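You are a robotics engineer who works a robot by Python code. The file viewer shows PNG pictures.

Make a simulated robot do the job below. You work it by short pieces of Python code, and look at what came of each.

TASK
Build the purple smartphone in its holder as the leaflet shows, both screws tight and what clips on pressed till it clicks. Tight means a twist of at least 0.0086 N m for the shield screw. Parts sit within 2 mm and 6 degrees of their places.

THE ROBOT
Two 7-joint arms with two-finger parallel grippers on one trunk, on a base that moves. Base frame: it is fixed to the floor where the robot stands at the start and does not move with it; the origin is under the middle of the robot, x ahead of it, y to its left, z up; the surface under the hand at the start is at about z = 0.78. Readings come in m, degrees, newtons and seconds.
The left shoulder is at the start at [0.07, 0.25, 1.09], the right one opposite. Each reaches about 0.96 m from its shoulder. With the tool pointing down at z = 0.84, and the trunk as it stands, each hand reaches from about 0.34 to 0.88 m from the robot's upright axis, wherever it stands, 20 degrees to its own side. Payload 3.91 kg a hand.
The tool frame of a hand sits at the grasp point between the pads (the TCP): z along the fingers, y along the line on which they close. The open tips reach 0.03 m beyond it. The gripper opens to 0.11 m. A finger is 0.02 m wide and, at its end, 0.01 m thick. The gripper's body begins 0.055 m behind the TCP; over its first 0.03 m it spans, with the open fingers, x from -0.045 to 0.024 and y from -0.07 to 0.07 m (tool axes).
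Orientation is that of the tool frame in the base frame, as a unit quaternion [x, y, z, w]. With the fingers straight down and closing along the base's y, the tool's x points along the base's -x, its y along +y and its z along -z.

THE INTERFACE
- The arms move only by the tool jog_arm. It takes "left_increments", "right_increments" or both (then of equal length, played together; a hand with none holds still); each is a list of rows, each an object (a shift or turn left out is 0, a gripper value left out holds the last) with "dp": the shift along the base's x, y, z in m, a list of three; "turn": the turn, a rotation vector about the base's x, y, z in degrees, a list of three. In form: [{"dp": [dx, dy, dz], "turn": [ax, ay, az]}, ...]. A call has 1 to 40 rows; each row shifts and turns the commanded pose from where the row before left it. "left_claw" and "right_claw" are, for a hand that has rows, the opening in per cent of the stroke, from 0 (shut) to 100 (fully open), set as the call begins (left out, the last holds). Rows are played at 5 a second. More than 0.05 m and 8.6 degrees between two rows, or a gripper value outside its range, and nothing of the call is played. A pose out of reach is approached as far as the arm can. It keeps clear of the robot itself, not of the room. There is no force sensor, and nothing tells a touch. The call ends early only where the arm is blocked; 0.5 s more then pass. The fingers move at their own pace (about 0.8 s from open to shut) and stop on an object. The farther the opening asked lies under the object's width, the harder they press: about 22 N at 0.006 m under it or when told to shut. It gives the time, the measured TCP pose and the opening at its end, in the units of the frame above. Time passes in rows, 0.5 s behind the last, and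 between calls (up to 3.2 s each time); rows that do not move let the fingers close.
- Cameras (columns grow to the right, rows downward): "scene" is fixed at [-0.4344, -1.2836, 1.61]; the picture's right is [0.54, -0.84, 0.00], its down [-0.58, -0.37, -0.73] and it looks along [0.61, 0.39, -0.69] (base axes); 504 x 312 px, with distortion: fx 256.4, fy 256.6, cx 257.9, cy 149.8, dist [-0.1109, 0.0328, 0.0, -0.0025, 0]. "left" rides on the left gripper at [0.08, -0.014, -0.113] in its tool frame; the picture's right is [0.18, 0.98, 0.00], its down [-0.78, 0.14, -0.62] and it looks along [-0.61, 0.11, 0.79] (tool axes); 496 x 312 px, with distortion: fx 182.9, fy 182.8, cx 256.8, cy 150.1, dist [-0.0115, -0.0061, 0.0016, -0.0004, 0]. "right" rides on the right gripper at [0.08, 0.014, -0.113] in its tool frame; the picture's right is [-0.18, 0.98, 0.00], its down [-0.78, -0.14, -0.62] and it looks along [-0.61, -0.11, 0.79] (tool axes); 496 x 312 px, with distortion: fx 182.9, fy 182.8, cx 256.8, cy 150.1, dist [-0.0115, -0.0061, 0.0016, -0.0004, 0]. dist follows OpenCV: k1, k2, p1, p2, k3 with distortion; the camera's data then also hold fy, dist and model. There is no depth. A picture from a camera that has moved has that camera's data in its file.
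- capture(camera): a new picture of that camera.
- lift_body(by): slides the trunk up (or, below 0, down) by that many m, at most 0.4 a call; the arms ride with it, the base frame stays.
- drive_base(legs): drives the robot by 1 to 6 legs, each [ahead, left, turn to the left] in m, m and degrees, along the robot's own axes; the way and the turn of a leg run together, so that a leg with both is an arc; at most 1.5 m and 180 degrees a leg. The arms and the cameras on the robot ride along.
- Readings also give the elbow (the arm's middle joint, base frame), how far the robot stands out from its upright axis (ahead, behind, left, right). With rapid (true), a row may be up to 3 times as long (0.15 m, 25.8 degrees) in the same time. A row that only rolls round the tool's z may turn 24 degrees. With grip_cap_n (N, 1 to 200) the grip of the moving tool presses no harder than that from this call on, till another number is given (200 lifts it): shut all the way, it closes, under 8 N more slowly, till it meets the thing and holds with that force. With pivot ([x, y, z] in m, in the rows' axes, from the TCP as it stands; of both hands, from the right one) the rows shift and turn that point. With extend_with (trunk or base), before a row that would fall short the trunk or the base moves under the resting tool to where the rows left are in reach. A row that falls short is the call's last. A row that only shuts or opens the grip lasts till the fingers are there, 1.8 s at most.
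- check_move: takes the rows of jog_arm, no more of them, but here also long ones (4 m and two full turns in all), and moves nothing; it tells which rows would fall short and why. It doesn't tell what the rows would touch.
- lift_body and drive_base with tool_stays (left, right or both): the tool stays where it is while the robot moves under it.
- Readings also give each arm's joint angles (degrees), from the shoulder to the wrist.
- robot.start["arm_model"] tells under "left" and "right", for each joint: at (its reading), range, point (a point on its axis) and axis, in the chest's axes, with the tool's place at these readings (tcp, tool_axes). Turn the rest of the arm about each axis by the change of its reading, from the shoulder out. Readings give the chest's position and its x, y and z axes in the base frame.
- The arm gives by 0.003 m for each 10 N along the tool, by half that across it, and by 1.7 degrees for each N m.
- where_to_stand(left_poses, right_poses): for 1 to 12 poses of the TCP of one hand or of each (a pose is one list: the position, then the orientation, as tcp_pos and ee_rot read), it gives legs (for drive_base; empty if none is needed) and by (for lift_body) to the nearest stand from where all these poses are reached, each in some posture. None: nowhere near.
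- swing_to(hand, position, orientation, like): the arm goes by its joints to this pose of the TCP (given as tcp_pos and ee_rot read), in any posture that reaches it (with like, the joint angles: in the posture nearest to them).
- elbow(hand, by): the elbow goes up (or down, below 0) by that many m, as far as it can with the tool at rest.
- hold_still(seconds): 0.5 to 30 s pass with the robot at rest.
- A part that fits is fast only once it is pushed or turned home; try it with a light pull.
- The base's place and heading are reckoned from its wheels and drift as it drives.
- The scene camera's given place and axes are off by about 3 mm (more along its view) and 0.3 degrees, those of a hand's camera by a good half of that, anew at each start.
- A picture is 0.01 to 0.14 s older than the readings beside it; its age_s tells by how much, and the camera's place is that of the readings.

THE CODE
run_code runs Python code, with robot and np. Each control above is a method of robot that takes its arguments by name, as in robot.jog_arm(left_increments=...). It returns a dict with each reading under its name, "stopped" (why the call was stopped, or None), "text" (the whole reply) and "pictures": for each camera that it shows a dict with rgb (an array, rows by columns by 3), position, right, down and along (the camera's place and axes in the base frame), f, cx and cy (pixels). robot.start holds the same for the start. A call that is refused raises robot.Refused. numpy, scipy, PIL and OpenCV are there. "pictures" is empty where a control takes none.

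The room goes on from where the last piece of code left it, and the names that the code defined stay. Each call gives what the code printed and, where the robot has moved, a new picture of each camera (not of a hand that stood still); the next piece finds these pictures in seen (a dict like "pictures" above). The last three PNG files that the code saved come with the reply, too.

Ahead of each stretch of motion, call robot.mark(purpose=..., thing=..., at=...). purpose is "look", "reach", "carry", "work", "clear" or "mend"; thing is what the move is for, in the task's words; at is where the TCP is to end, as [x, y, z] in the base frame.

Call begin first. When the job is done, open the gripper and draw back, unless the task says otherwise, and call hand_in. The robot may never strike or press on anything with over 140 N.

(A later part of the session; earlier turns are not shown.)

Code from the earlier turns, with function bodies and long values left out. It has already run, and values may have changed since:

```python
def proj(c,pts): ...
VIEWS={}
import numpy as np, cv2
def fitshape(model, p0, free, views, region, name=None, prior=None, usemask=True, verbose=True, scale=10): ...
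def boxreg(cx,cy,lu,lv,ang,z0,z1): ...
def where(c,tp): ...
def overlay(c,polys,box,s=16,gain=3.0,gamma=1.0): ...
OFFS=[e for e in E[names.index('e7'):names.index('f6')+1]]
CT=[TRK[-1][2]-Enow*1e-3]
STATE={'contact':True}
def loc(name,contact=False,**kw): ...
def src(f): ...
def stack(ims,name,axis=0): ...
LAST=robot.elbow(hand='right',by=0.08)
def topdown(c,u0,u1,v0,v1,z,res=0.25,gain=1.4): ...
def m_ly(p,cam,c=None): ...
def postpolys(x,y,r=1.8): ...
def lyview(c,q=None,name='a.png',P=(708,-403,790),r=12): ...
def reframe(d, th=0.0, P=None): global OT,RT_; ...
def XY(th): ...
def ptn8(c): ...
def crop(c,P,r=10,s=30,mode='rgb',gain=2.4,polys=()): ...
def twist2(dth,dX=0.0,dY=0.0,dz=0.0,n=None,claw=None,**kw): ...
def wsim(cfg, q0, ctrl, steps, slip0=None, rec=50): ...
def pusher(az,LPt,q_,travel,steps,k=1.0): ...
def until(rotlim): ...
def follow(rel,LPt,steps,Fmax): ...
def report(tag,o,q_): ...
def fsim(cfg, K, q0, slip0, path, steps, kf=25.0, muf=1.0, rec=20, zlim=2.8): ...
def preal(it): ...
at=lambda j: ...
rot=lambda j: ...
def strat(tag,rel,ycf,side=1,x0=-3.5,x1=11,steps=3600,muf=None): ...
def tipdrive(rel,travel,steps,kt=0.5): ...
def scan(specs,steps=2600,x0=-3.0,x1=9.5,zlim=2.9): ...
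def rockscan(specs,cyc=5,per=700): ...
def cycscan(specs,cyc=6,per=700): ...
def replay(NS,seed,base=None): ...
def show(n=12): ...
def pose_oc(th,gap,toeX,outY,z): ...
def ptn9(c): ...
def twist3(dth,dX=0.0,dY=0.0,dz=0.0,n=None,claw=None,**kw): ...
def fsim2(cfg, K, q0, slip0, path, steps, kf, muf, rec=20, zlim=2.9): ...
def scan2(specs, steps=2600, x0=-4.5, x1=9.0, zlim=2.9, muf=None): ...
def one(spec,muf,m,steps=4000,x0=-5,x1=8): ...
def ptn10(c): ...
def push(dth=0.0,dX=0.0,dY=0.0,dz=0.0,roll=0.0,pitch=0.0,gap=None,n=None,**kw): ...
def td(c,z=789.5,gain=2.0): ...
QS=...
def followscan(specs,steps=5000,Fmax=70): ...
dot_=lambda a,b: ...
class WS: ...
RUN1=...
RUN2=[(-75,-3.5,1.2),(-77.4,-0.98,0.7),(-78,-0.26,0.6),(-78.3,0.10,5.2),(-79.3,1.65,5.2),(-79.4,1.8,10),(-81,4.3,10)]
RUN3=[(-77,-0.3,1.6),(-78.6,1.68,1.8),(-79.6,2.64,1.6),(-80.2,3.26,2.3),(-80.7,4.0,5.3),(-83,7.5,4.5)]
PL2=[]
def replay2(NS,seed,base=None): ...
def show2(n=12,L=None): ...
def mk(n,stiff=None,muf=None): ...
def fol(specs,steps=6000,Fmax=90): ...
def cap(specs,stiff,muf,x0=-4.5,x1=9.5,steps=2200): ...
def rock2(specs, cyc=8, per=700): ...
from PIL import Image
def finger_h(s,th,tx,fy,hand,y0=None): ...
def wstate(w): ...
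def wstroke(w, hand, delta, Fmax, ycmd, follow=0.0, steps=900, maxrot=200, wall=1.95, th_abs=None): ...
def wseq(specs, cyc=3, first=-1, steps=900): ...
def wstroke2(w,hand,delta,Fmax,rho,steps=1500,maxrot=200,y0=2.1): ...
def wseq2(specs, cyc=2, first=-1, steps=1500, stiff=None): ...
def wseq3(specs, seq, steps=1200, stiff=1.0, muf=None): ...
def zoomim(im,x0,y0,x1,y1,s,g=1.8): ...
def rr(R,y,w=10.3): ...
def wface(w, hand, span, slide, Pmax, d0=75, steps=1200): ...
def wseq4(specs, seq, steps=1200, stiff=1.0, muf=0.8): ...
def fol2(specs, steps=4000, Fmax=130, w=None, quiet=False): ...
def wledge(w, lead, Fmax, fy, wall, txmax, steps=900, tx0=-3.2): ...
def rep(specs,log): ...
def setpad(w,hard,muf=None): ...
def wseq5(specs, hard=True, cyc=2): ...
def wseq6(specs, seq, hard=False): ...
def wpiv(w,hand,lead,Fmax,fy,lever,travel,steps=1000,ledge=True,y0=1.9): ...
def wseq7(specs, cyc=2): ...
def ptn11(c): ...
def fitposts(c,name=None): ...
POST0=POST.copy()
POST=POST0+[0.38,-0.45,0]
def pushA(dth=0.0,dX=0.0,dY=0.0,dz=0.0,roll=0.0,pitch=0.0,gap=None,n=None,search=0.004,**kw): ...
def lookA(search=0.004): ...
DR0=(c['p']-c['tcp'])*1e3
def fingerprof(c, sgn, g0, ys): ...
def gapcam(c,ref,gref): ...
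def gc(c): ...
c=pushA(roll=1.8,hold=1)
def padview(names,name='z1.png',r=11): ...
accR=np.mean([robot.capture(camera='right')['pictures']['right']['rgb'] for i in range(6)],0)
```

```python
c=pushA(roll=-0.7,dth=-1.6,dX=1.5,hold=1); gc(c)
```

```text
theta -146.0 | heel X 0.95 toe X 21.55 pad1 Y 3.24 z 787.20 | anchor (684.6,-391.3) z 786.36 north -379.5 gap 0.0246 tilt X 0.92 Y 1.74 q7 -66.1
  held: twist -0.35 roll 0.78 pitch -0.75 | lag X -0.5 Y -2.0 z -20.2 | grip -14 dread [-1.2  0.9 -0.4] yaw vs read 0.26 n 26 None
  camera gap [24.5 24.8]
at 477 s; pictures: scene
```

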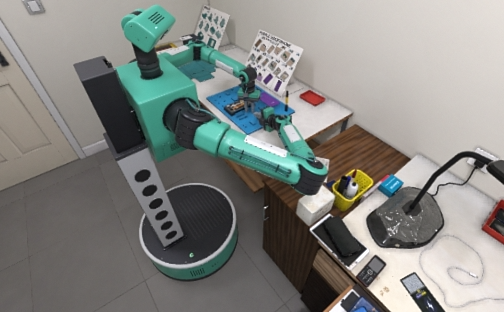

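```python
c=pushA(dth=-1.6,dX=0.8,hold=1); gc(c)
```

```text
theta -147.0 | heel X 1.38 toe X 21.98 pad1 Y 1.44 z 787.10 | anchor (684.6,-391.3) z 786.31 north -379.6 gap 0.0227 tilt X 0.66 Y 1.76 q7 -66.8
  held: twist -0.99 roll 0.76 pitch -1.01 | lag X -0.1 Y -0.9 z -20.2 | grip -7 dread [-1.3  1.  -1. ] yaw vs read 0.22 n 23 None
  camera gap [22.6 22.8]
at 478 s; pictures: scene
```

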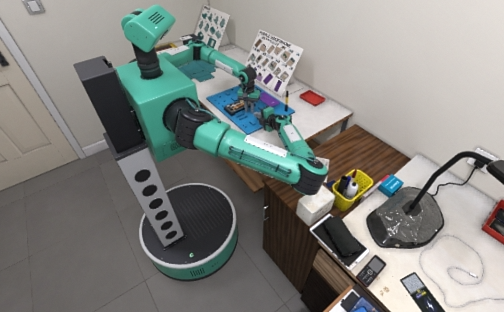

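```python
c=pushA(gap=23.75,roll=-0.6,dth=0.8,hold=1); gc(c)
```

```text
theta -147.0 | heel X 1.47 toe X 22.07 pad1 Y 3.28 z 786.89 | anchor (684.6,-391.4) z 786.31 north -379.7 gap 0.0244 tilt X 0.68 Y 1.21 q7 -66.9
  held: twist -0.13 roll 0.72 pitch -1.00 | lag X -0.1 Y -2.2 z -20.1 | grip -2 dread [ 0.1 -1.3  0.1] yaw vs read 0.19 n 25 None
  camera gap [24.5 25.5]
at 479 s; pictures: scene
```

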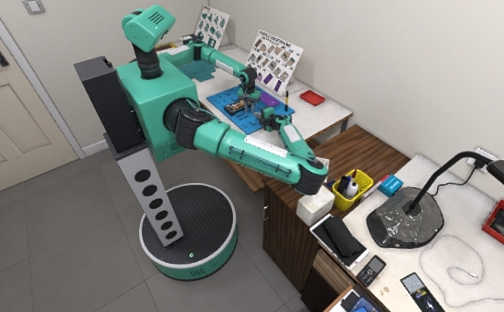

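```python
c=pushA(gap=23.5,dth=-0.9,hold=4); gc(c)
```

```text
theta -148.1 | heel X 0.92 toe X 21.52 pad1 Y -0.95 z 787.21 | anchor (682.6,-386.3) z 786.62 north -374.7 gap 0.0253 tilt X 0.63 Y 1.18 q7 -67.7
  held: twist -0.01 roll 0.75 pitch -1.05 | lag X 0.6 Y 2.7 z -20.4 | grip -7 dread [-1.8  3.2  0.3] yaw vs read -0.03 n 1 None
  camera gap [24.8 25.1]
at 480 s; pictures: scene
```

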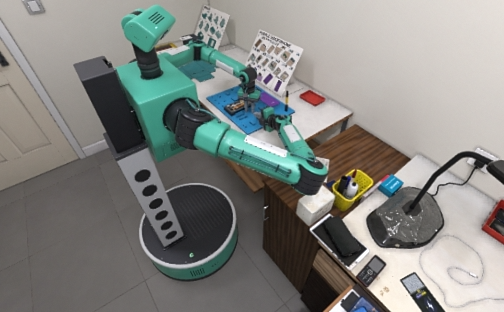

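```python
c=lookA(search=0.008); gc(c); padview([c]); print(LAST['text'][:200])
```

```text
theta -148.1 | heel X 1.06 toe X 21.66 pad1 Y -0.63 z 787.31 | anchor (682.6,-386.7) z 786.73 north -375.1 gap 0.0253 tilt X 0.63 Y 1.18 q7 -67.7
  held: twist -0.01 roll 0.75 pitch -1.05 | lag X 0.4 Y 2.4 z -20.5 | grip -7 dread [-1.7  2.9  0.4] yaw vs read -0.03 n 1 None
  camera gap [24.8 25.1]
clock: 480.1
left_tcp_pos: [0.5213, -0.6179, 0.8175]
left_ee_rot: [-0.115, 0.993, -0.011, -0.005]
left_finger_gap: 0.0253
left_joint angles: [83.5, 27.9, -94.7, 106.5, -97.6, 82.8, -67.7]
left_elbow:
at 480 s; pictures: z1.png
```

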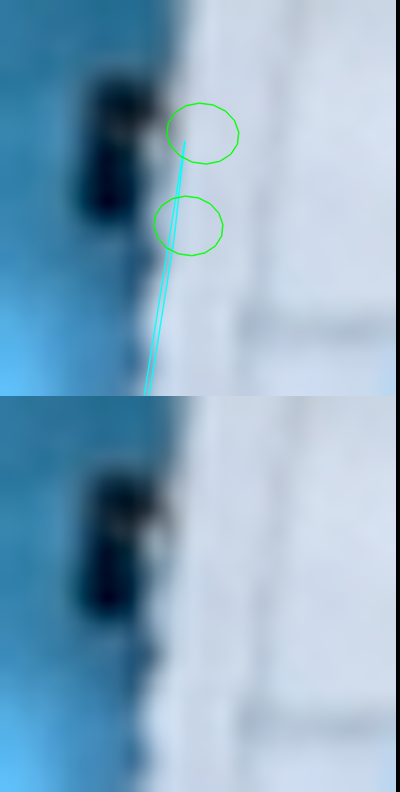

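```python
X_,Y_=XY(-148.1); d=-((c['p']-c['tcp'])*1e3+4.3*Y_+1.5*X_); print(d, DR0)
print([ (k,((VIEWS[k]['p']-VIEWS[k]['tcp'])*1e3).round(1)[:2].tolist()) for k in VIEWS if k.startswith('an')])
oldCT=CT[0].copy(); reframe(d[:2]); DR0=np.zeros(3)
c=lookA(search=0.005); gc(c); padview([c])
```

```text
[-1.95541559  4.81953719 -0.74873569] [ 2.66672456 -3.24607266  0.35247652]
[('an1', [1.0, -2.2]), ('an2', [1.6, -4.0]), ('an_173', [2.6, -3.1]), ('an_174', [2.7, -3.2]), ('an_175', [0.1, -3.2]), ('an_176', [0.7, -2.5]), ('an_177', [0.7, -2.6]), ('an_178', [0.8, -2.6]), ('an_179', [0.7, -2.6]), ('an_180', [1.7, -2.9]), ('an_181', [1.9, -3.0]), ('an_182', [2.6, -3.9]), ('an_183', [2.7, -4.1]), ('an_184', [2.5, -4.1]), ('an_185', [1.6, -2.3]), ('an_186', [1.5, -2.3]), ('an_187', [1.3, -2.3]), ('an_188', [2.8, -4.6]), ('an_189', [0.9, -0.0]), ('an_190', [1.0, -0.4])]
theta -147.7 | heel X 1.70 toe X 22.30 pad1 Y 3.96 z 786.92 | anchor (684.4,-391.1) z 786.30 north -379.4 gap 0.0253 tilt X 0.71 Y 1.25 q7 -67.7
  held: twist -0.33 roll 0.67 pitch -0.97 | lag X 0.7 Y 2.9 z -20.1 | grip -7 dread [0.9 0.2 0.3] yaw vs read 0.29 n 24 None
  camera gap [24.8 25.2]
at 480 s; pictures: z1.png
```

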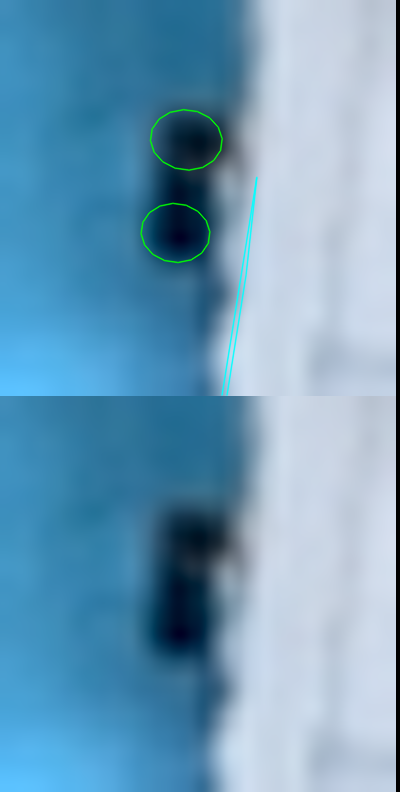

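```python
CT[0]=oldCT.copy(); DR0=np.array([-0.3,1.5,0])
c=pushA(dth=2.0,dX=-0.8,dY=-2.0,roll=-0.6)
c=pushA(gap=20.4,hold=3); gc(c)
```

```text
theta -146.4 | heel X 1.19 toe X 21.79 pad1 Y 2.61 z 786.77 | anchor (684.7,-391.5) z 786.35 north -379.8 gap 0.0237 tilt X 0.90 Y 0.90 q7 -66.4
  held: twist 0.37 roll 0.43 pitch -0.77 | lag X -0.7 Y -4.1 z -20.0 | grip -1 dread [ 1.1 -1.2  0.4] yaw vs read 0.22 n 24 None
theta -146.2 | heel X 1.13 toe X 21.73 pad1 Y 1.59 z 786.76 | anchor (684.7,-391.5) z 786.30 north -379.8 gap 0.0227 tilt X 0.78 Y 1.03 q7 -66.1
  held: twist 0.18 roll 0.30 pitch -0.90 | lag X -0.8 Y -3.6 z -20.0 | grip -9 dread [-0.7  0.4 -0.9] yaw vs read 0.30 n 24 None
  camera gap [23. 23.]
at 482 s; pictures: scene
```

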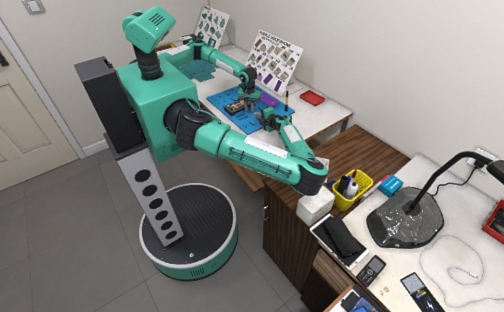

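```python
c=pushA(dY=+5.0,roll=1.2,dth=3.0,dX=-3.5); gc(c)
```

```text
theta -144.6 | heel X 0.36 toe X 20.96 pad1 Y 2.16 z 787.14 | anchor (684.8,-391.7) z 786.40 north -379.8 gap 0.0234 tilt X 1.10 Y 1.60 q7 -64.9
  held: twist 1.49 roll 0.93 pitch -0.59 | lag X -3.6 Y 1.3 z -20.2 | grip -11 dread [ 0.7 -1.4  0.1] yaw vs read 0.24 n 25 None
  camera gap [23.4 23.6]
at 482 s; pictures: scene
```

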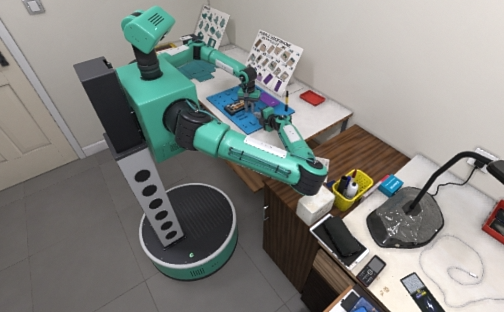

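```python
c=pushA(roll=-0.5,dth=2.8,dX=-4.0); gc(c)
```

```text
theta -142.5 | heel X 0.23 toe X 20.83 pad1 Y 2.10 z 787.05 | anchor (684.7,-392.7) z 786.51 north -380.6 gap 0.023 tilt X 1.44 Y 1.21 q7 -63.2
  held: twist 2.28 roll 0.82 pitch -0.23 | lag X -7.6 Y 0.9 z -20.2 | grip -10 dread [ 0.   0.1 -1.1] yaw vs read 0.28 n 24 None
  camera gap [23.2 23.4]
at 483 s; pictures: scene
```

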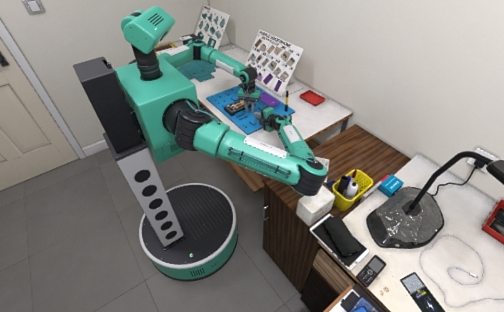

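```python
c=pushA(dth=-5.8,dX=8.0,dY=-3.5,roll=-0.5)
c=pushA(gap=23.0,hold=4); gc(c)
```

```text
theta -145.6 | heel X 1.64 toe X 22.24 pad1 Y 1.47 z 786.73 | anchor (684.3,-392.3) z 786.34 north -380.5 gap 0.0223 tilt X 0.81 Y 0.86 q7 -65.5
  held: twist -0.41 roll 0.66 pitch -0.88 | lag X -0.7 Y -2.0 z -20.0 | grip -7 dread [-0.5  0.9 -0.7] yaw vs read 0.30 n 24 None
theta -145.9 | heel X 1.78 toe X 22.38 pad1 Y 3.13 z 786.82 | anchor (684.3,-392.3) z 786.29 north -380.5 gap 0.0239 tilt X 0.59 Y 1.13 q7 -65.6
  held: twist -0.15 roll 0.40 pitch -1.10 | lag X -0.9 Y -2.6 z -20.0 | grip -3 dread [-0.3 -0.1 -1. ] yaw vs read 0.15 n 25 None
  camera gap [23.9 23.9]
at 485 s; pictures: scene, left
```

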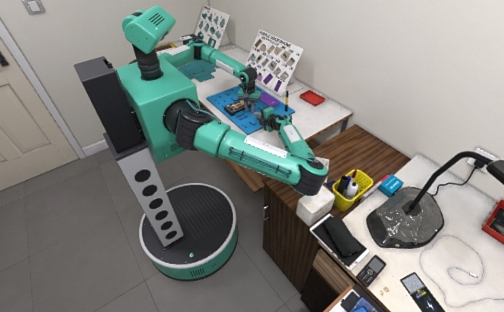

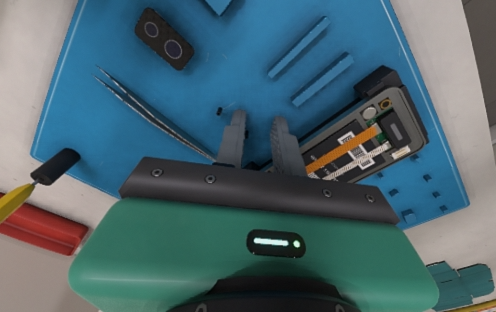

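```python
c=pushA(dth=2.0,dX=-1.0,dY=-1.0,roll=-0.2); gc(c)
```

```text
theta -144.4 | heel X 1.07 toe X 21.67 pad1 Y 2.25 z 786.74 | anchor (684.4,-392.4) z 786.26 north -380.4 gap 0.0232 tilt X 0.65 Y 1.05 q7 -64.2
  held: twist 0.38 roll 0.28 pitch -1.04 | lag X -1.5 Y -3.4 z -20.0 | grip -1 dread [-0.3 -0.1 -1.1] yaw vs read 0.35 n 26 None
  camera gap [23.1 23.3]
at 486 s; pictures: scene
```

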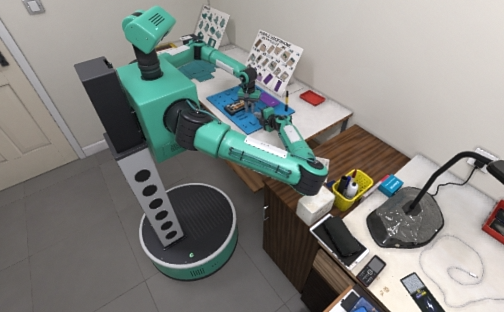

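```python
c=pushA(dY=+3.5,roll=0.5,dth=0.6); 
```

```text
theta -143.8 | heel X 0.82 toe X 21.42 pad1 Y 4.32 z 786.91 | anchor (684.5,-392.5) z 786.35 north -380.6 gap 0.0252 tilt X 1.00 Y 1.14 q7 -63.8
  held: twist 0.31 roll 0.69 pitch -0.69 | lag X -1.1 Y -1.0 z -20.1 | grip -8 dread [-0.7  0.5 -0.2] yaw vs read 0.33 n 25 None
at 487 s; pictures: scene
```

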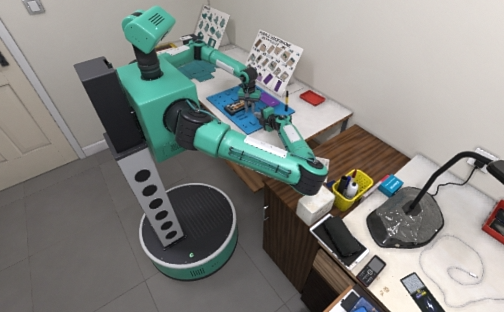

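```python
c=pushA(dY=-3.1,roll=-0.4,dth=-1.6,dX=0.5); gc(c)
```

```text
theta -144.4 | heel X 1.10 toe X 21.70 pad1 Y 3.52 z 786.69 | anchor (684.5,-392.5) z 786.27 north -380.6 gap 0.0243 tilt X 0.83 Y 0.89 q7 -64.4
  held: twist -0.63 roll 0.54 pitch -0.86 | lag X -0.9 Y -3.8 z -19.9 | grip -5 dread [-0.7  0.5 -0.3] yaw vs read 0.26 n 26 None
  camera gap [24.3 24.7]
at 488 s; pictures: scene
```

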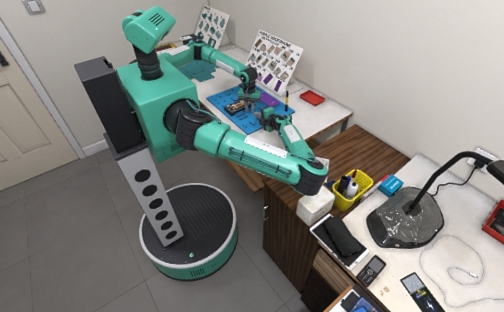

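```python
c=pushA(dth=-1.0,dX=0.4); gc(c)
```

```text
theta -145.3 | heel X 1.46 toe X 22.06 pad1 Y 3.29 z 786.65 | anchor (684.3,-392.2) z 786.29 north -380.4 gap 0.0242 tilt X 0.62 Y 0.77 q7 -65.1
  held: twist -0.72 roll 0.65 pitch -1.07 | lag X -0.7 Y -3.5 z -19.9 | grip -4 dread [ 0.1  0.9 -1. ] yaw vs read 0.27 n 25 None
  camera gap [24. 24.]
at 491 s; pictures: scene
```

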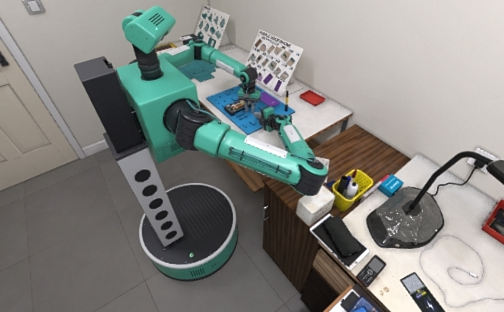

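```python
c=pushA(dY=-0.8,roll=0.25,dth=0.7); gc(c)
```

```text
theta -145.4 | heel X 1.48 toe X 22.08 pad1 Y 2.43 z 786.98 | anchor (684.4,-392.4) z 786.34 north -380.5 gap 0.0232 tilt X 0.82 Y 1.40 q7 -65.2
  held: twist -0.01 roll 0.28 pitch -0.87 | lag X -0.6 Y -3.6 z -20.1 | grip -1 dread [-0.8 -0.9  0.5] yaw vs read 0.25 n 25 None
  camera gap [23.4 23.5]
at 492 s; pictures: scene
```

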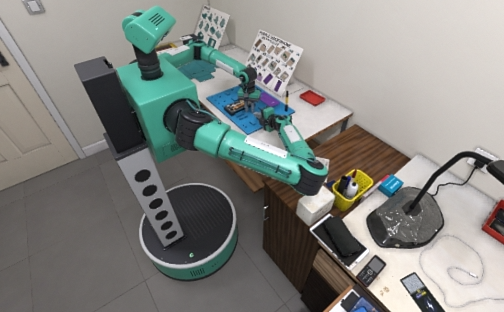

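```python
c=pushA(dth=5.0,dX=-4.0,dY=0.6,roll=-0.3); gc(c)
```

```text
theta -142.5 | heel X 0.33 toe X 20.93 pad1 Y 2.37 z 786.87 | anchor (684.7,-392.9) z 786.29 north -380.8 gap 0.0231 tilt X 1.05 Y 1.27 q7 -62.6
  held: twist 2.10 roll 0.12 pitch -0.63 | lag X -4.0 Y -3.4 z -20.0 | grip -0 dread [ 0.3 -0.6 -0.1] yaw vs read 0.25 n 24 None
  camera gap [23.4 23.4]
at 493 s; pictures: scene
```

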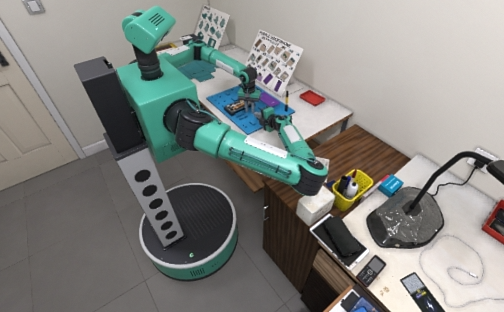

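```python
c=pushA(dz=-6.0,dY=-1.2,roll=0.35,dX=-3.5,dth=0.9,pitch=0.1); gc(c)
```

```text
theta -142.1 | heel X 0.22 toe X 20.82 pad1 Y 2.37 z 786.92 | anchor (684.7,-393.0) z 786.30 north -380.9 gap 0.0231 tilt X 0.95 Y 1.37 q7 -62.4
  held: twist 2.61 roll 0.37 pitch -0.63 | lag X -7.6 Y -4.5 z -26.1 | grip -0 dread [ 0.2 -0.6  0. ] yaw vs read 0.16 n 23 None
  camera gap [23.4 23.8]
at 494 s; pictures: scene
```

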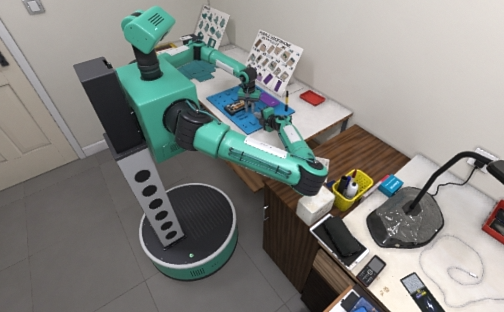

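```python
c=pushA(dX=-3.5,dth=0.8,pitch=0.4,dz=-1.5,dY=-0.3,roll=-0.1); gc(c)
```

```text
theta -142.0 | heel X 0.18 toe X 20.78 pad1 Y 2.39 z 786.93 | anchor (684.7,-393.0) z 786.33 north -380.9 gap 0.0231 tilt X 0.92 Y 1.32 q7 -62.5
  held: twist 3.31 roll 0.34 pitch -0.26 | lag X -11.1 Y -4.9 z -27.6 | grip -0 dread [ 0.2 -0.6  0.1] yaw vs read 0.14 n 21 None
  camera gap [23.4 23.6]
at 494 s; pictures: scene
```

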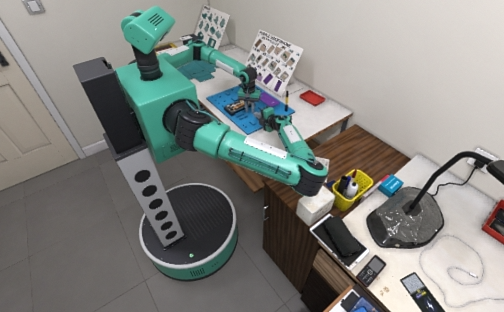

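```python
c=pushA(dth=-5.6,dX=10.5,pitch=-0.7,dY=0.0,dz=2.0); gc(c); padview([c])
```

```text
theta -143.9 | heel X 1.06 toe X 21.66 pad1 Y 2.13 z 786.81 | anchor (684.4,-392.7) z 786.23 north -380.8 gap 0.0229 tilt X 0.81 Y 1.28 q7 -63.8
  held: twist -0.35 roll 0.36 pitch -1.08 | lag X -1.0 Y -4.4 z -25.5 | grip 0 dread [-0.3 -0.2 -1.4] yaw vs read 0.30 n 26 None
  camera gap [23.1 23.1]
at 496 s; pictures: scene, z1.png
```

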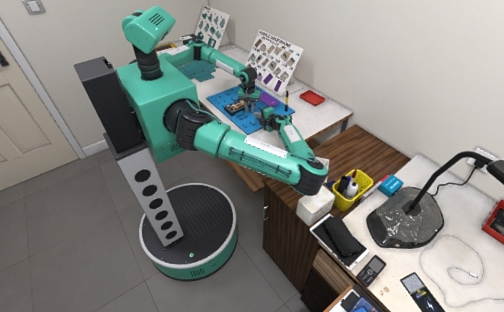

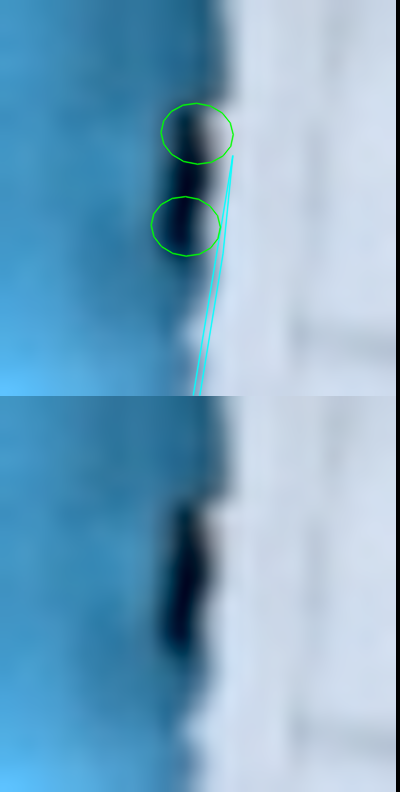

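```python
c=pushA(dY=1.3,dth=0.6); gc(c)
```

```text
theta -143.9 | heel X 1.03 toe X 21.63 pad1 Y 2.17 z 786.89 | anchor (684.4,-392.7) z 786.29 north -380.8 gap 0.0229 tilt X 0.79 Y 1.35 q7 -63.8
  held: twist 0.19 roll 0.30 pitch -1.10 | lag X -1.0 Y -3.1 z -25.5 | grip 0 dread [-0.3 -0.2 -1.4] yaw vs read 0.13 n 25 None
  camera gap [23.1 23.1]
at 496 s; pictures: scene
```

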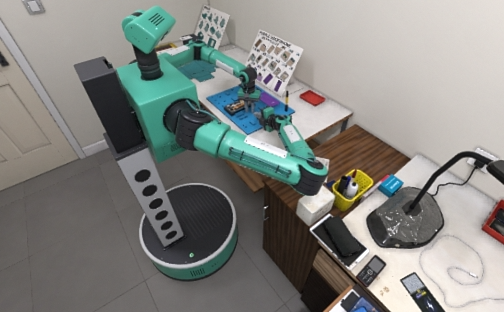

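```python
c=pushA(dY=0.9); gc(c)
```

```text
theta -143.8 | heel X 1.05 toe X 21.65 pad1 Y 2.23 z 786.86 | anchor (684.5,-392.8) z 786.29 north -380.9 gap 0.0229 tilt X 0.85 Y 1.25 q7 -63.9
  held: twist 0.17 roll 0.40 pitch -1.04 | lag X -1.0 Y -2.4 z -25.5 | grip 0 dread [-0.3 -0.2 -1.4] yaw vs read 0.27 n 25 None
  camera gap [23.2 23.2]
at 496 s; pictures: scene
```

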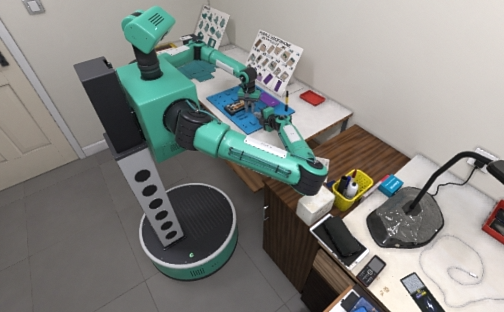

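```python
c=pushA(dY=0.9); gc(c)
```

```text
theta -143.8 | heel X 1.00 toe X 21.60 pad1 Y 2.63 z 786.78 | anchor (684.4,-392.6) z 786.28 north -380.7 gap 0.0235 tilt X 0.84 Y 1.07 q7 -63.9
  held: twist 0.13 roll 0.57 pitch -1.05 | lag X -1.0 Y -1.7 z -25.5 | grip -2 dread [-0.3 -0.2 -1.4] yaw vs read 0.42 n 26 None
  camera gap [23.4 23.7]
at 497 s; pictures: scene
```

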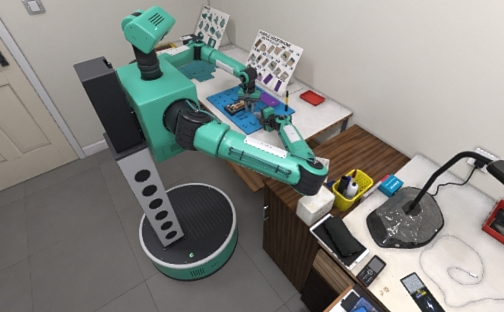

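```python
c=pushA(dth=4.2,dX=-3.5,dY=0.3,pitch=0.2); gc(c)
```

```text
theta -141.7 | heel X 0.12 toe X 20.72 pad1 Y 3.06 z 786.56 | anchor (684.6,-393.0) z 786.16 north -380.8 gap 0.0239 tilt X 0.44 Y 0.84 q7 -61.7
  held: twist 2.25 roll 0.84 pitch -1.24 | lag X -4.2 Y -1.9 z -25.3 | grip -3 dread [-1.  -1.2  0.2] yaw vs read 0.29 n 21 None
  camera gap [23.8 24.2]
at 498 s; pictures: scene
```

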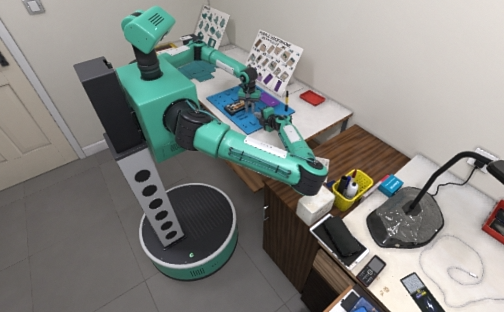

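```python
c=pushA(gap=19.9,dz=-3.5,dY=-2.0,dX=-6.5,dth=1.2,pitch=0.3,roll=0.2,n=3); gc(c)
```

```text
theta -141.5 | heel X 0.11 toe X 20.71 pad1 Y 2.97 z 786.81 | anchor (684.5,-393.0) z 786.26 north -380.9 gap 0.0239 tilt X 0.98 Y 1.18 q7 -62.1
  held: twist 3.22 roll 0.71 pitch -0.40 | lag X -10.4 Y -3.7 z -29.0 | grip -15 dread [-1.1 -1.1  0.3] yaw vs read 0.31 n 22 None
  camera gap [23.7 24.1]
at 498 s; pictures: scene
```

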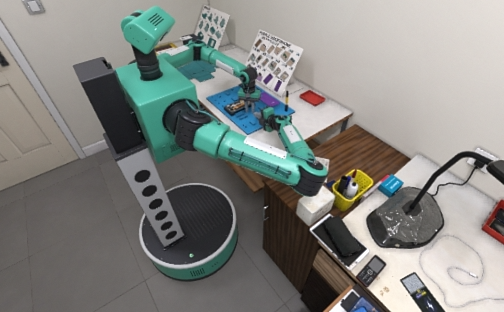

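```python
c=pushA(dX=-2.0,dth=1.0,pitch=0.25,n=2,hold=2); gc(c)
```

```text
theta -141.0 | heel X 0.01 toe X 20.61 pad1 Y 3.07 z 786.87 | anchor (684.6,-393.2) z 786.29 north -381.0 gap 0.0239 tilt X 1.19 Y 1.23 q7 -61.7
  held: twist 3.72 roll 0.66 pitch 0.06 | lag X -12.3 Y -3.7 z -29.0 | grip -15 dread [-1.1 -1.2  0.3] yaw vs read 0.33 n 23 None
  camera gap [23.9 24.4]
at 499 s; pictures: scene
```

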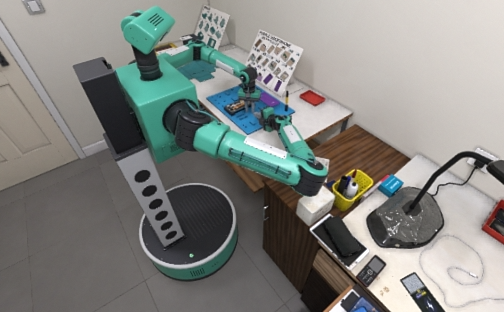

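```python
c=pushA(dth=-5.5,dX=12.0,pitch=-0.9,n=4,gap=24.0)
c=pushA(dz=26.0,dY=3.5,pitch=1.0,roll=-0.5,dth=0.4,n=8); gc(c)
ks=list(globals().keys()); print(ks[ks.index('WS')-25:])
```

```text
STOPPED stopped in row 3 (left hand): the arm was blocked; the commanded pose is now the measured one
theta -140.4 | heel X -4.59 toe X 16.01 pad1 Y 12.39 z 787.68 | anchor (687.3,-389.7) z 786.74 north -377.5 gap 0.0343 tilt X 1.41 Y 1.45 q7 -60.9
  held: twist -2.39 roll 0.41 pitch -0.65 | lag X 4.2 Y -7.8 z -29.7 | grip -22 dread [-0.5  0.5 -0.8] yaw vs read 0.14 n 20 stopped in row 3 (left hand): the arm was blocked; the commanded pose is now the measured one
theta -139.9 | heel X -2.80 toe X 17.80 pad1 Y 17.36 z 811.90 | anchor (688.9,-394.7) z 810.98 north -382.4 gap 0.0345 tilt X 0.30 Y 1.41 q7 -59.6
  held: twist -2.45 roll -0.09 pitch -0.77 | lag X 1.8 Y -9.3 z -27.9 | grip -22 dread [-1.5  0.6  0.8] yaw vs read 0.23 n 23 None
  camera gap [34.3 37.5]
['mu_', 'FT', 'BLKV', 'pose_oc', 'ptn9', 'twist3', 's_', 'td', 'fsim2', 'scan2', 'muf', 'one', 'sp', 'R1V', 'R2V', 'ptn10', 'g', 'u0', 'RCM', 'GC', 'DR0', 'push', 'followscan', 'cand', 'dot_', 'WS', 'RUN1', 'RUN2', 'RUN3', 'PL2', 'replay2', 'show2', 'top2', 'PE2', 'qE2', 'sE2', 'M2', 'mk', 'fol', 'cap', 'stiff', 'rock2', 'datetime', 'finger_h', 'wstate', 'wstroke', 'wseq', 'wstroke2', 'wseq2', 'wseq3', 'zoomim', 'accL', 'accR', 'wface', 'wseq4', 'fol2', 'wledge', 'rep', 'setpad', 'wseq5', 'wseq6', 'wpiv', 'wseq7', 'ptn11', 'fitposts', 'POST0', 'pushA', 'lookA', 'OA0', 'OA1', 'fingerprof', 'gapcam', 'gc', 'padview', 'Y_', 'oldCT']
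at 502 s; pictures: scene, right, left
```

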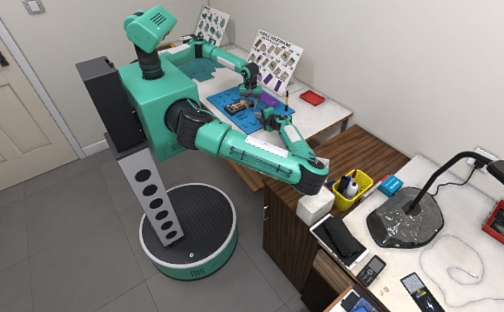

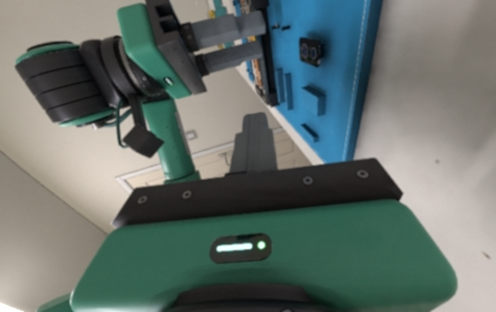

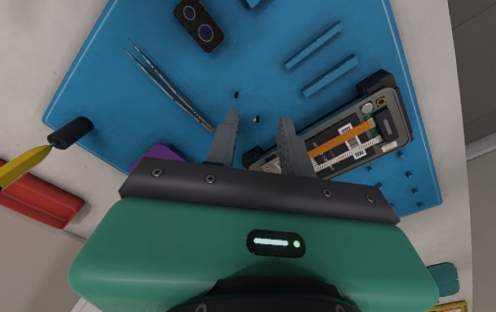

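```python
CT[0]=c['p']-np.median(OFFS[-14:],0)*1e-3; STATE['contact']=False
c=loc('an9',search=0.004,n=8); print(fitposts(c).round(2)); print(LAST['text'])
lyview(c,QS,name='z1.png',r=12); Image.fromarray(td(c)).save('z2.png')
accR=np.mean([robot.capture(camera='right')['pictures']['right']['rgb'] for i in range(6)],0)
Image.fromarray(zoomim(accR,235,0,310,55,20)).save('z3.png')
```

```text
pose [ 701.7  -409.65  842.71] sd [0.1  0.12 0.15] n 23 rms px 0.42 d_read [-1.68  1.13 -0.43 -0.09  0.01  0.25] bad [('ped2', [0.6, -0.9]), ('Afped3', [1.6, -1.5])]
  act-cmd [-0.02 -0.02  0.04] deg [-0.01 -0.01 -0.01] yaw 40.07 tool z [ 0.012  -0.0223 -0.9997] TIP [ 702.06 -410.32  812.72]
  off-mean [-0.02 -0.02  0.04]
[[ 0.   -0.04]
 [ 0.08 -0.08]]
clock: 502.1
left_tcp_pos: [0.5297, -0.629, 0.8419]
left_ee_rot: [-0.183, 0.983, -0.012, 0.0]
left_finger_gap: 0.0345
left_joint angles: [86.2, 27.1, -93.3, 106.3, -95.4, 84.7, -59.6]
left_elbow: [0.5643, -0.255, 1.0612]
right_tcp_pos: [0.4335, -0.7348, 0.8646]
right_ee_rot: [0.782, -0.14, 0.105, -0.599]
right_finger_gap: 0.0
right_joint angles: [67.1, 57.3, -90.1, 117.5, -31.8, 27.0, 5.1]
right_elbow: [0.0879, -1.1357, 0.9969]
left joints allow a turn about the tool's z of: [110.0, -230.0]
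trunk travel left (down, up): [-0.522, 0.418]
robot x, y, heading: [0.0161, -0.4976, -19.6]
stands out: [0.582, 0.29, 0.48, 0.647]
chest position: [0.0187, -0.4994, 1.0876]
chest axes: [[0.9407, -0.3391, -0.0038], [0.3391, 0.9407, 0.0008], [0.0034, -0.002, 1.0]]
at 502 s; pictures: z1.png, z2.png, z3.png
```

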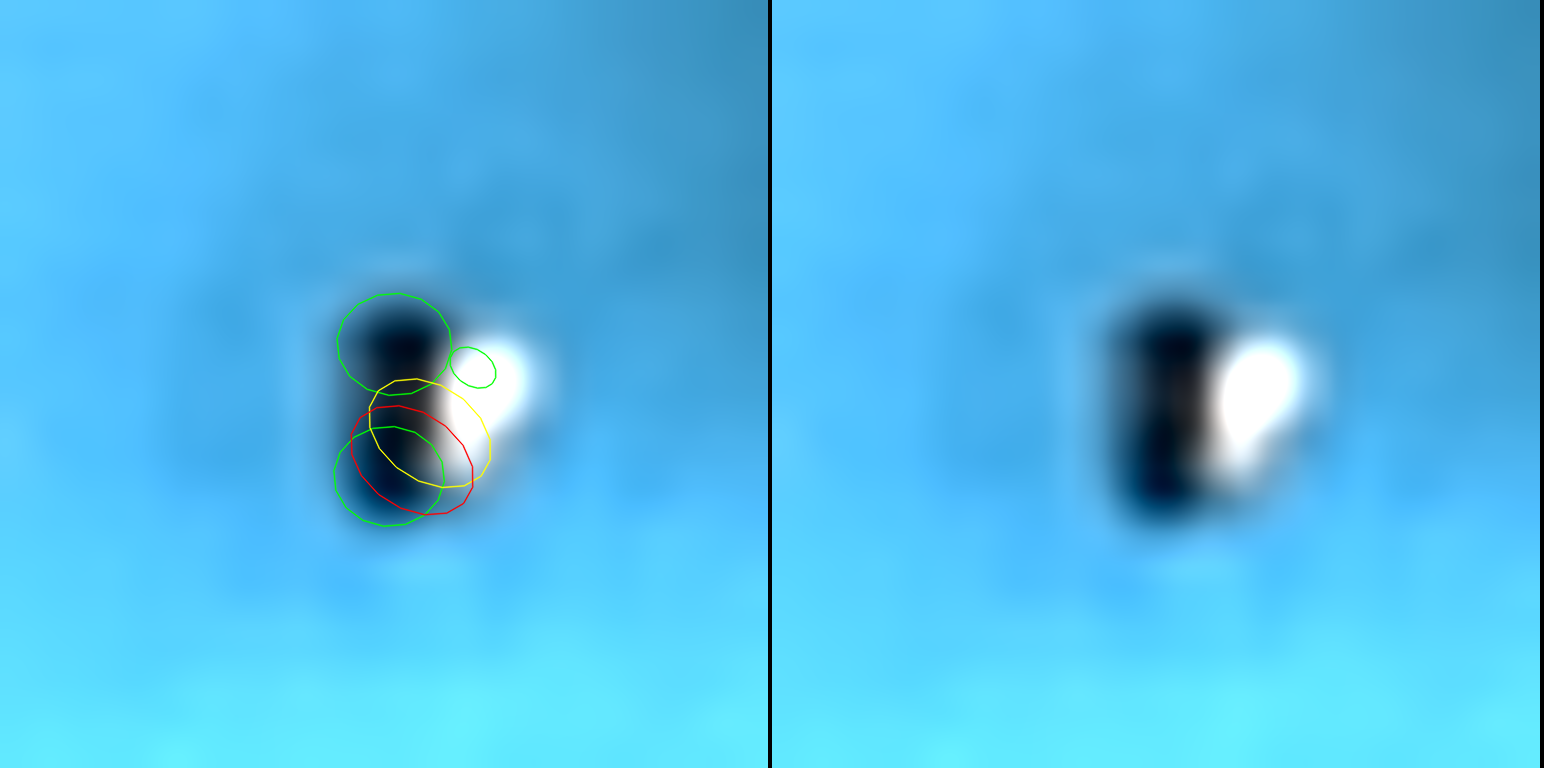

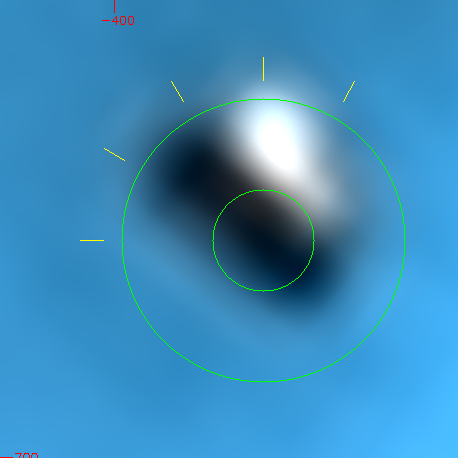

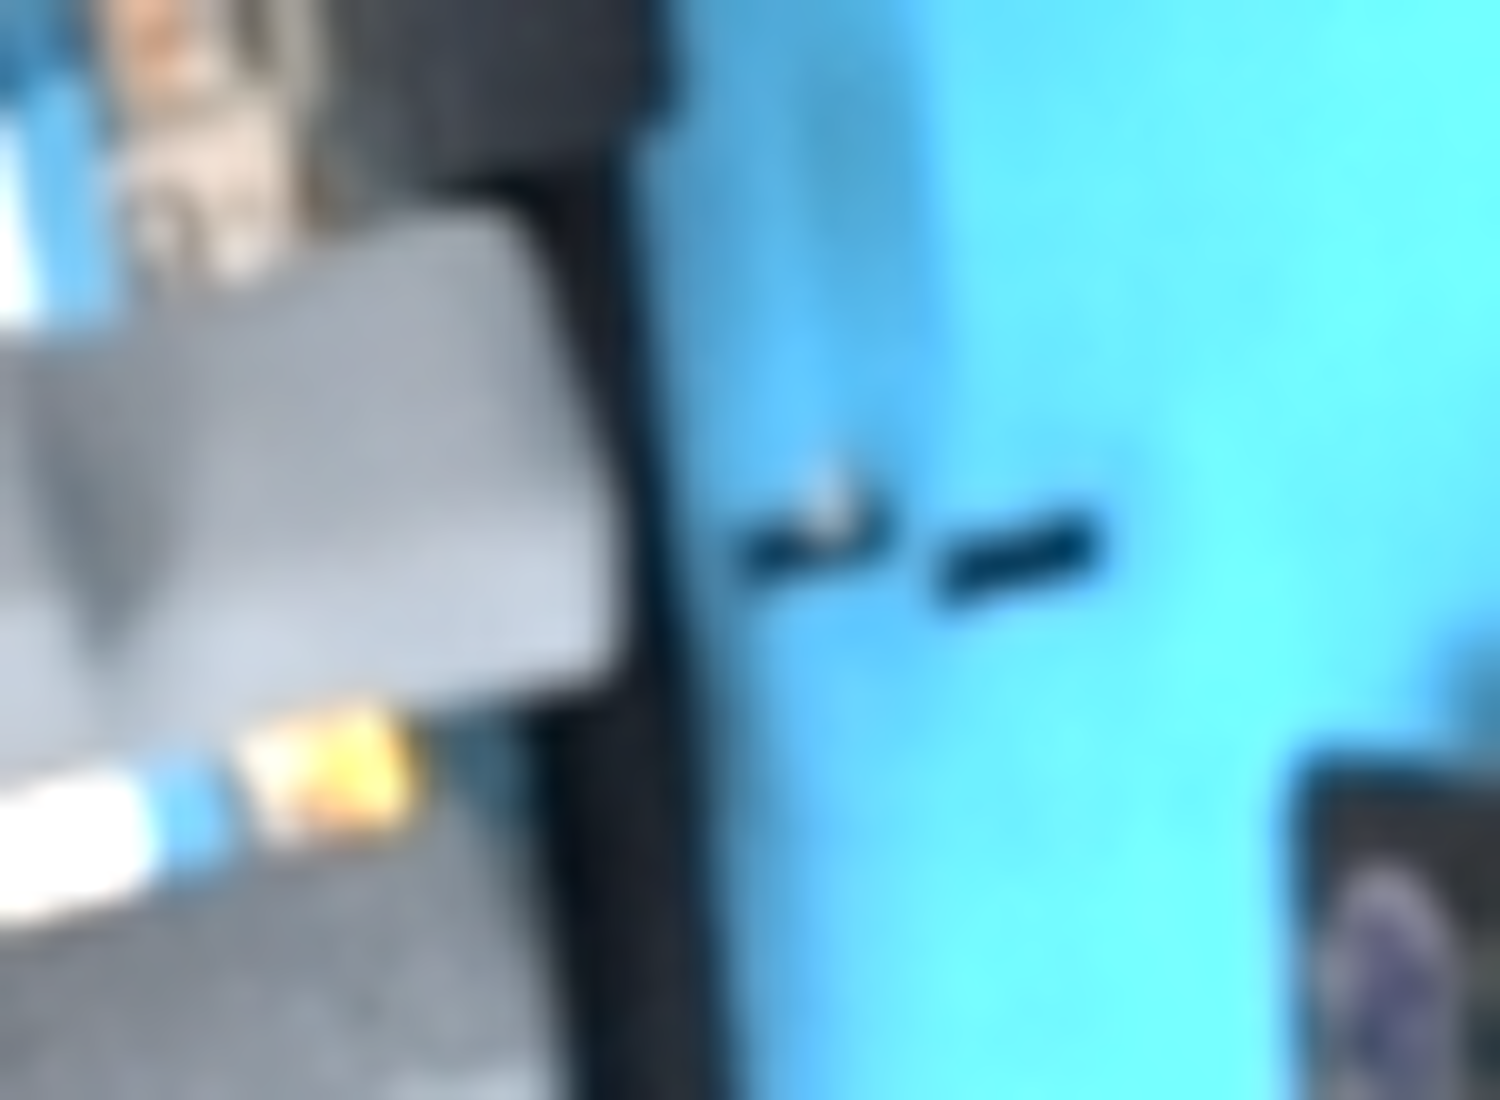

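```python
print(RUN1,RUN2,RUN3,sep='\n'); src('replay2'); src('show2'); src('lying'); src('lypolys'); print(PL2.shape if hasattr(PL2,'shape') else len(PL2))
for k in ['ch1','ch2','ch_161','ch_162','ch_163','ch_164','ch_165','ch_166','ch_167','ch_168','ch_169','ch_170','ch_171','ch_172']:
    P_=POST; POST=POST0; print(k,end=' '); ptn10(VIEWS[k]); POST=P_
```

```text
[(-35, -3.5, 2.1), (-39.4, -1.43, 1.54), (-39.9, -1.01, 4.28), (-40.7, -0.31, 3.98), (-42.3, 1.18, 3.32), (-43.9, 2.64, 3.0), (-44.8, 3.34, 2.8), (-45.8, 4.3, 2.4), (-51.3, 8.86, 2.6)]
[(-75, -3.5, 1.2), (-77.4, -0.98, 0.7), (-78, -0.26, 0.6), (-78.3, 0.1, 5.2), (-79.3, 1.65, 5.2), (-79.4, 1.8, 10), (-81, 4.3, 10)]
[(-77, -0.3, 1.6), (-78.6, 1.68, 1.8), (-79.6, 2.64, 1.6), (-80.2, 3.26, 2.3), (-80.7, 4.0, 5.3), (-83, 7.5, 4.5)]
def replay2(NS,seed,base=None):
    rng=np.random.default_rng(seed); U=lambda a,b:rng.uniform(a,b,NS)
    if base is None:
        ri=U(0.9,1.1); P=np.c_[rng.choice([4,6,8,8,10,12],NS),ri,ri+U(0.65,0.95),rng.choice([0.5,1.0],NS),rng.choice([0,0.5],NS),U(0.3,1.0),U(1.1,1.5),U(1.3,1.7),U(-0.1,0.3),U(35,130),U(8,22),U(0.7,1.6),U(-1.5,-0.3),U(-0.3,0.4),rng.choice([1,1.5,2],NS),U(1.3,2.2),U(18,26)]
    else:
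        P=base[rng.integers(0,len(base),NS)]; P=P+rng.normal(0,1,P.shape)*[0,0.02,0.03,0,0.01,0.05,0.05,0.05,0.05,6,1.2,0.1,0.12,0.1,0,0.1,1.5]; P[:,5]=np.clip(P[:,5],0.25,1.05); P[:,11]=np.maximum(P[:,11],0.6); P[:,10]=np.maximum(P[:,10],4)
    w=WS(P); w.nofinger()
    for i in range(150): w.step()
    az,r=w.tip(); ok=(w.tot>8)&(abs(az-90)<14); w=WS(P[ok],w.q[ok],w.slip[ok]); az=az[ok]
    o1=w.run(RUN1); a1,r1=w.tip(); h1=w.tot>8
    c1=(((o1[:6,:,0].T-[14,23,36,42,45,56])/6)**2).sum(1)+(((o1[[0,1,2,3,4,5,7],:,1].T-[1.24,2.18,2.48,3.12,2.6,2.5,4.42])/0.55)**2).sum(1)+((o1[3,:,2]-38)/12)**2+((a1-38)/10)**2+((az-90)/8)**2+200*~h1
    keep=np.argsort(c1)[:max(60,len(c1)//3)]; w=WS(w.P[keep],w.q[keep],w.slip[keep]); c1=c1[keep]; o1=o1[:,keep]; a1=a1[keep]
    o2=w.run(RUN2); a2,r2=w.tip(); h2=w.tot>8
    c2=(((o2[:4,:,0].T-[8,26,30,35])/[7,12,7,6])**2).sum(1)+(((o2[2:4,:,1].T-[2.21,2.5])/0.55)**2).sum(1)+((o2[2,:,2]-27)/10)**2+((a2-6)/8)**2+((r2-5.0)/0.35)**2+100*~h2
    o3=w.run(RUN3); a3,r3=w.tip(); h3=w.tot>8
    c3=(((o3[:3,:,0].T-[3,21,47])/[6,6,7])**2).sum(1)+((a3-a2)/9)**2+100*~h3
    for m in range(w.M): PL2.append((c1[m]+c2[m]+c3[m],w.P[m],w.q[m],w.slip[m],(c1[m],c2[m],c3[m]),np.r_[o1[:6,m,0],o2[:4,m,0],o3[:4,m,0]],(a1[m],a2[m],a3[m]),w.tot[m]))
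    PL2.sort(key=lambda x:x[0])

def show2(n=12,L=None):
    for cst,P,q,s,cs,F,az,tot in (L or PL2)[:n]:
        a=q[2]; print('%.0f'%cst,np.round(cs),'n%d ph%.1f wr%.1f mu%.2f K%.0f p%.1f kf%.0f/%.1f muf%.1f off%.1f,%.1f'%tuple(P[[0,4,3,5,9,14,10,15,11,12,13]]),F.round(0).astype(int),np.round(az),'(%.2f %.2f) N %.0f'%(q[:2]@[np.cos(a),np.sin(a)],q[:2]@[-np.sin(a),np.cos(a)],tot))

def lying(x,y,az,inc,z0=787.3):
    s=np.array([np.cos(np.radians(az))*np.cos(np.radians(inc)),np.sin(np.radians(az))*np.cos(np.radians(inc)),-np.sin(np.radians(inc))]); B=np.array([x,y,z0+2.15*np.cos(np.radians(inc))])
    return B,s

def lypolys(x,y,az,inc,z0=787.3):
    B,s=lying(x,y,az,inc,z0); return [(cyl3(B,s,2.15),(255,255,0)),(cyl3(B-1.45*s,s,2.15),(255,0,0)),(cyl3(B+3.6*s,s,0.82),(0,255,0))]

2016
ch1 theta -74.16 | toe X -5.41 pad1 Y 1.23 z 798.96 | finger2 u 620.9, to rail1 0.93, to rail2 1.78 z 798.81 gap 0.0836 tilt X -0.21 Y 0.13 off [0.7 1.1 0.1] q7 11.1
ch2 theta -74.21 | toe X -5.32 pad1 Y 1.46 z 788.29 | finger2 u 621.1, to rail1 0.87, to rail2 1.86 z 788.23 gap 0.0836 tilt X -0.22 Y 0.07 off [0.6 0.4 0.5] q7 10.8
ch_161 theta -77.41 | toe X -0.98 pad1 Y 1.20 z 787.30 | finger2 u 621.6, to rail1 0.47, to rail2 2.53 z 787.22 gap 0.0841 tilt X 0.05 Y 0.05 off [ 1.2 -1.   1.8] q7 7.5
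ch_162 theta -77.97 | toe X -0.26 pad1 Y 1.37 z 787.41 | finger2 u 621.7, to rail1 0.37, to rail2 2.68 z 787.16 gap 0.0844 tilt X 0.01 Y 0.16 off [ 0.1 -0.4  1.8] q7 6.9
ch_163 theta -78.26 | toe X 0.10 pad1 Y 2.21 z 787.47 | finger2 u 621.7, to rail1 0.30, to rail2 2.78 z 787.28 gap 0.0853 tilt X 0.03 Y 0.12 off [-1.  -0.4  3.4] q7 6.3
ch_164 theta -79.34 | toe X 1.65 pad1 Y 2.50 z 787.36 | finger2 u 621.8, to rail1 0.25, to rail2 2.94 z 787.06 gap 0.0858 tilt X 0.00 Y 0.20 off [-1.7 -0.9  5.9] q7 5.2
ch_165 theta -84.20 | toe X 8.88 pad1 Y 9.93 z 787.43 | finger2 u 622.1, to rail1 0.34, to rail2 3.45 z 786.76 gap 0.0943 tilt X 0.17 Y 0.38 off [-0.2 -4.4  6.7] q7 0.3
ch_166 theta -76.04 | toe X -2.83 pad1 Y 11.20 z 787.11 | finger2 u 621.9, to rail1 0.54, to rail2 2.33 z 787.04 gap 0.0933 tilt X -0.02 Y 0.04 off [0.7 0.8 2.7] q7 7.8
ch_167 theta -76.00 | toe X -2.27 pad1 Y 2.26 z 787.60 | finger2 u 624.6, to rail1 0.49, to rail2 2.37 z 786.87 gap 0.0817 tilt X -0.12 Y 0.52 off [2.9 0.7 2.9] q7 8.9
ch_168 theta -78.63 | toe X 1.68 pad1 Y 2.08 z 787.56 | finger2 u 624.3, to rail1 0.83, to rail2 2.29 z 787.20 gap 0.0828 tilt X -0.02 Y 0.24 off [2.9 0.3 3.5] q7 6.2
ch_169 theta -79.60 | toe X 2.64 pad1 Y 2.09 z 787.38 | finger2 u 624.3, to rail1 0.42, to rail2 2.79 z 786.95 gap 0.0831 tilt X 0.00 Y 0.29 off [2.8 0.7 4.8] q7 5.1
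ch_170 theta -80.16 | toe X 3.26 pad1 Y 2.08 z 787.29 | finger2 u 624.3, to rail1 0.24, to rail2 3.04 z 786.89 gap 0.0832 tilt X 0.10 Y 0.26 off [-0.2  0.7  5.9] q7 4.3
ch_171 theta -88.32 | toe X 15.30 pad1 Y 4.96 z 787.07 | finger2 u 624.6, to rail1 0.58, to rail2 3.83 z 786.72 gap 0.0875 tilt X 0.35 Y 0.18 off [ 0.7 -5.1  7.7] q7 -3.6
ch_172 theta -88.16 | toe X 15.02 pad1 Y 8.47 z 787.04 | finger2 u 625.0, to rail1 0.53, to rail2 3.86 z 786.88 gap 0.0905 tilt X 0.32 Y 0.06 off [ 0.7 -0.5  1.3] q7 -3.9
at 502 s; pictures: none, as the robot has not moved
```

```python
c9=VIEWS['an9']
def fitly(views,P,s0,lat0,inc=0,name=None,free=('x','y','az'),z0=786.8):
    e=XY(s0)[0]; B=P+1.1*e+lat0*XY(s0-90)[0]
    q=fitshape(m_ly,dict(x=B[0],y=B[1],az=s0,inc=inc,z0=z0,post=1,px=P[0],py=P[1]),list(free),views,boxreg(P[0]+1,P[1]-0.5,12,10,0,786,797),name,verbose=False)
    d=np.array([q['x']-P[0],q['y']-P[1],0]); print('az %.0f lateral %.2f axial(underside) %.2f inc %.0f z0 %.2f'%(q['az'],d@XY(q['az']-90)[0],d@XY(q['az'])[0],q['inc'],q['z0']),{k:v for k,v in q.items() if k not in('x','y','az','inc','z0','post','px','py')}); return q
for s0,l0 in ((25,1.4),(30,2.4),(15,1.8),(40,2.6)): q=fitly([c9],POST,s0,l0,name='z1.png')
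Pc=POST0+[0.18,-0.2,0]
for s0,l0 in ((25,1.4),(30,2.4)): q=fitly([VIEWS['ch_172']],Pc,s0,l0,name='z2.png')
ims=[]
for cc,P in ((c9,POST),(VIEWS['ch_172'],Pc),(VIEWS['ch9b'],Pc),(VIEWS['ch_166'],Pc),(VIEWS['ch_165'],Pc)):
    try:
        im=topdown(cc,P[0]-6,P[0]+8,P[1]-7,P[1]+7,789.3,res=0.04,gain=1.5); Q=lambda x,y:(int((P[1]+7-y)/0.04),int((P[0]+8-x)/0.04))
        for r_ in (1.8,3.6,5.4): cv2.circle(im,Q(*P[:2]),int(r_/0.04),(0,255,0),1)
        ims.append(im)
    except Exception as e: print(e)
stack(ims,'z3.png',axis=1)
```

```text
az 25 lateral 1.69 axial(underside) 0.63 inc 0 z0 786.80 {}
az 28 lateral 1.95 axial(underside) 0.55 inc 0 z0 786.80 {}
az 10 lateral 0.88 axial(underside) 1.11 inc 0 z0 786.80 {}
az 41 lateral 2.57 axial(underside) -0.04 inc 0 z0 786.80 {}
az 24 lateral 1.08 axial(underside) 0.96 inc 0 z0 786.80 {}
az 25 lateral 1.11 axial(underside) 1.31 inc 0 z0 786.80 {}
at 502 s; pictures: z1.png, z2.png, z3.png
```

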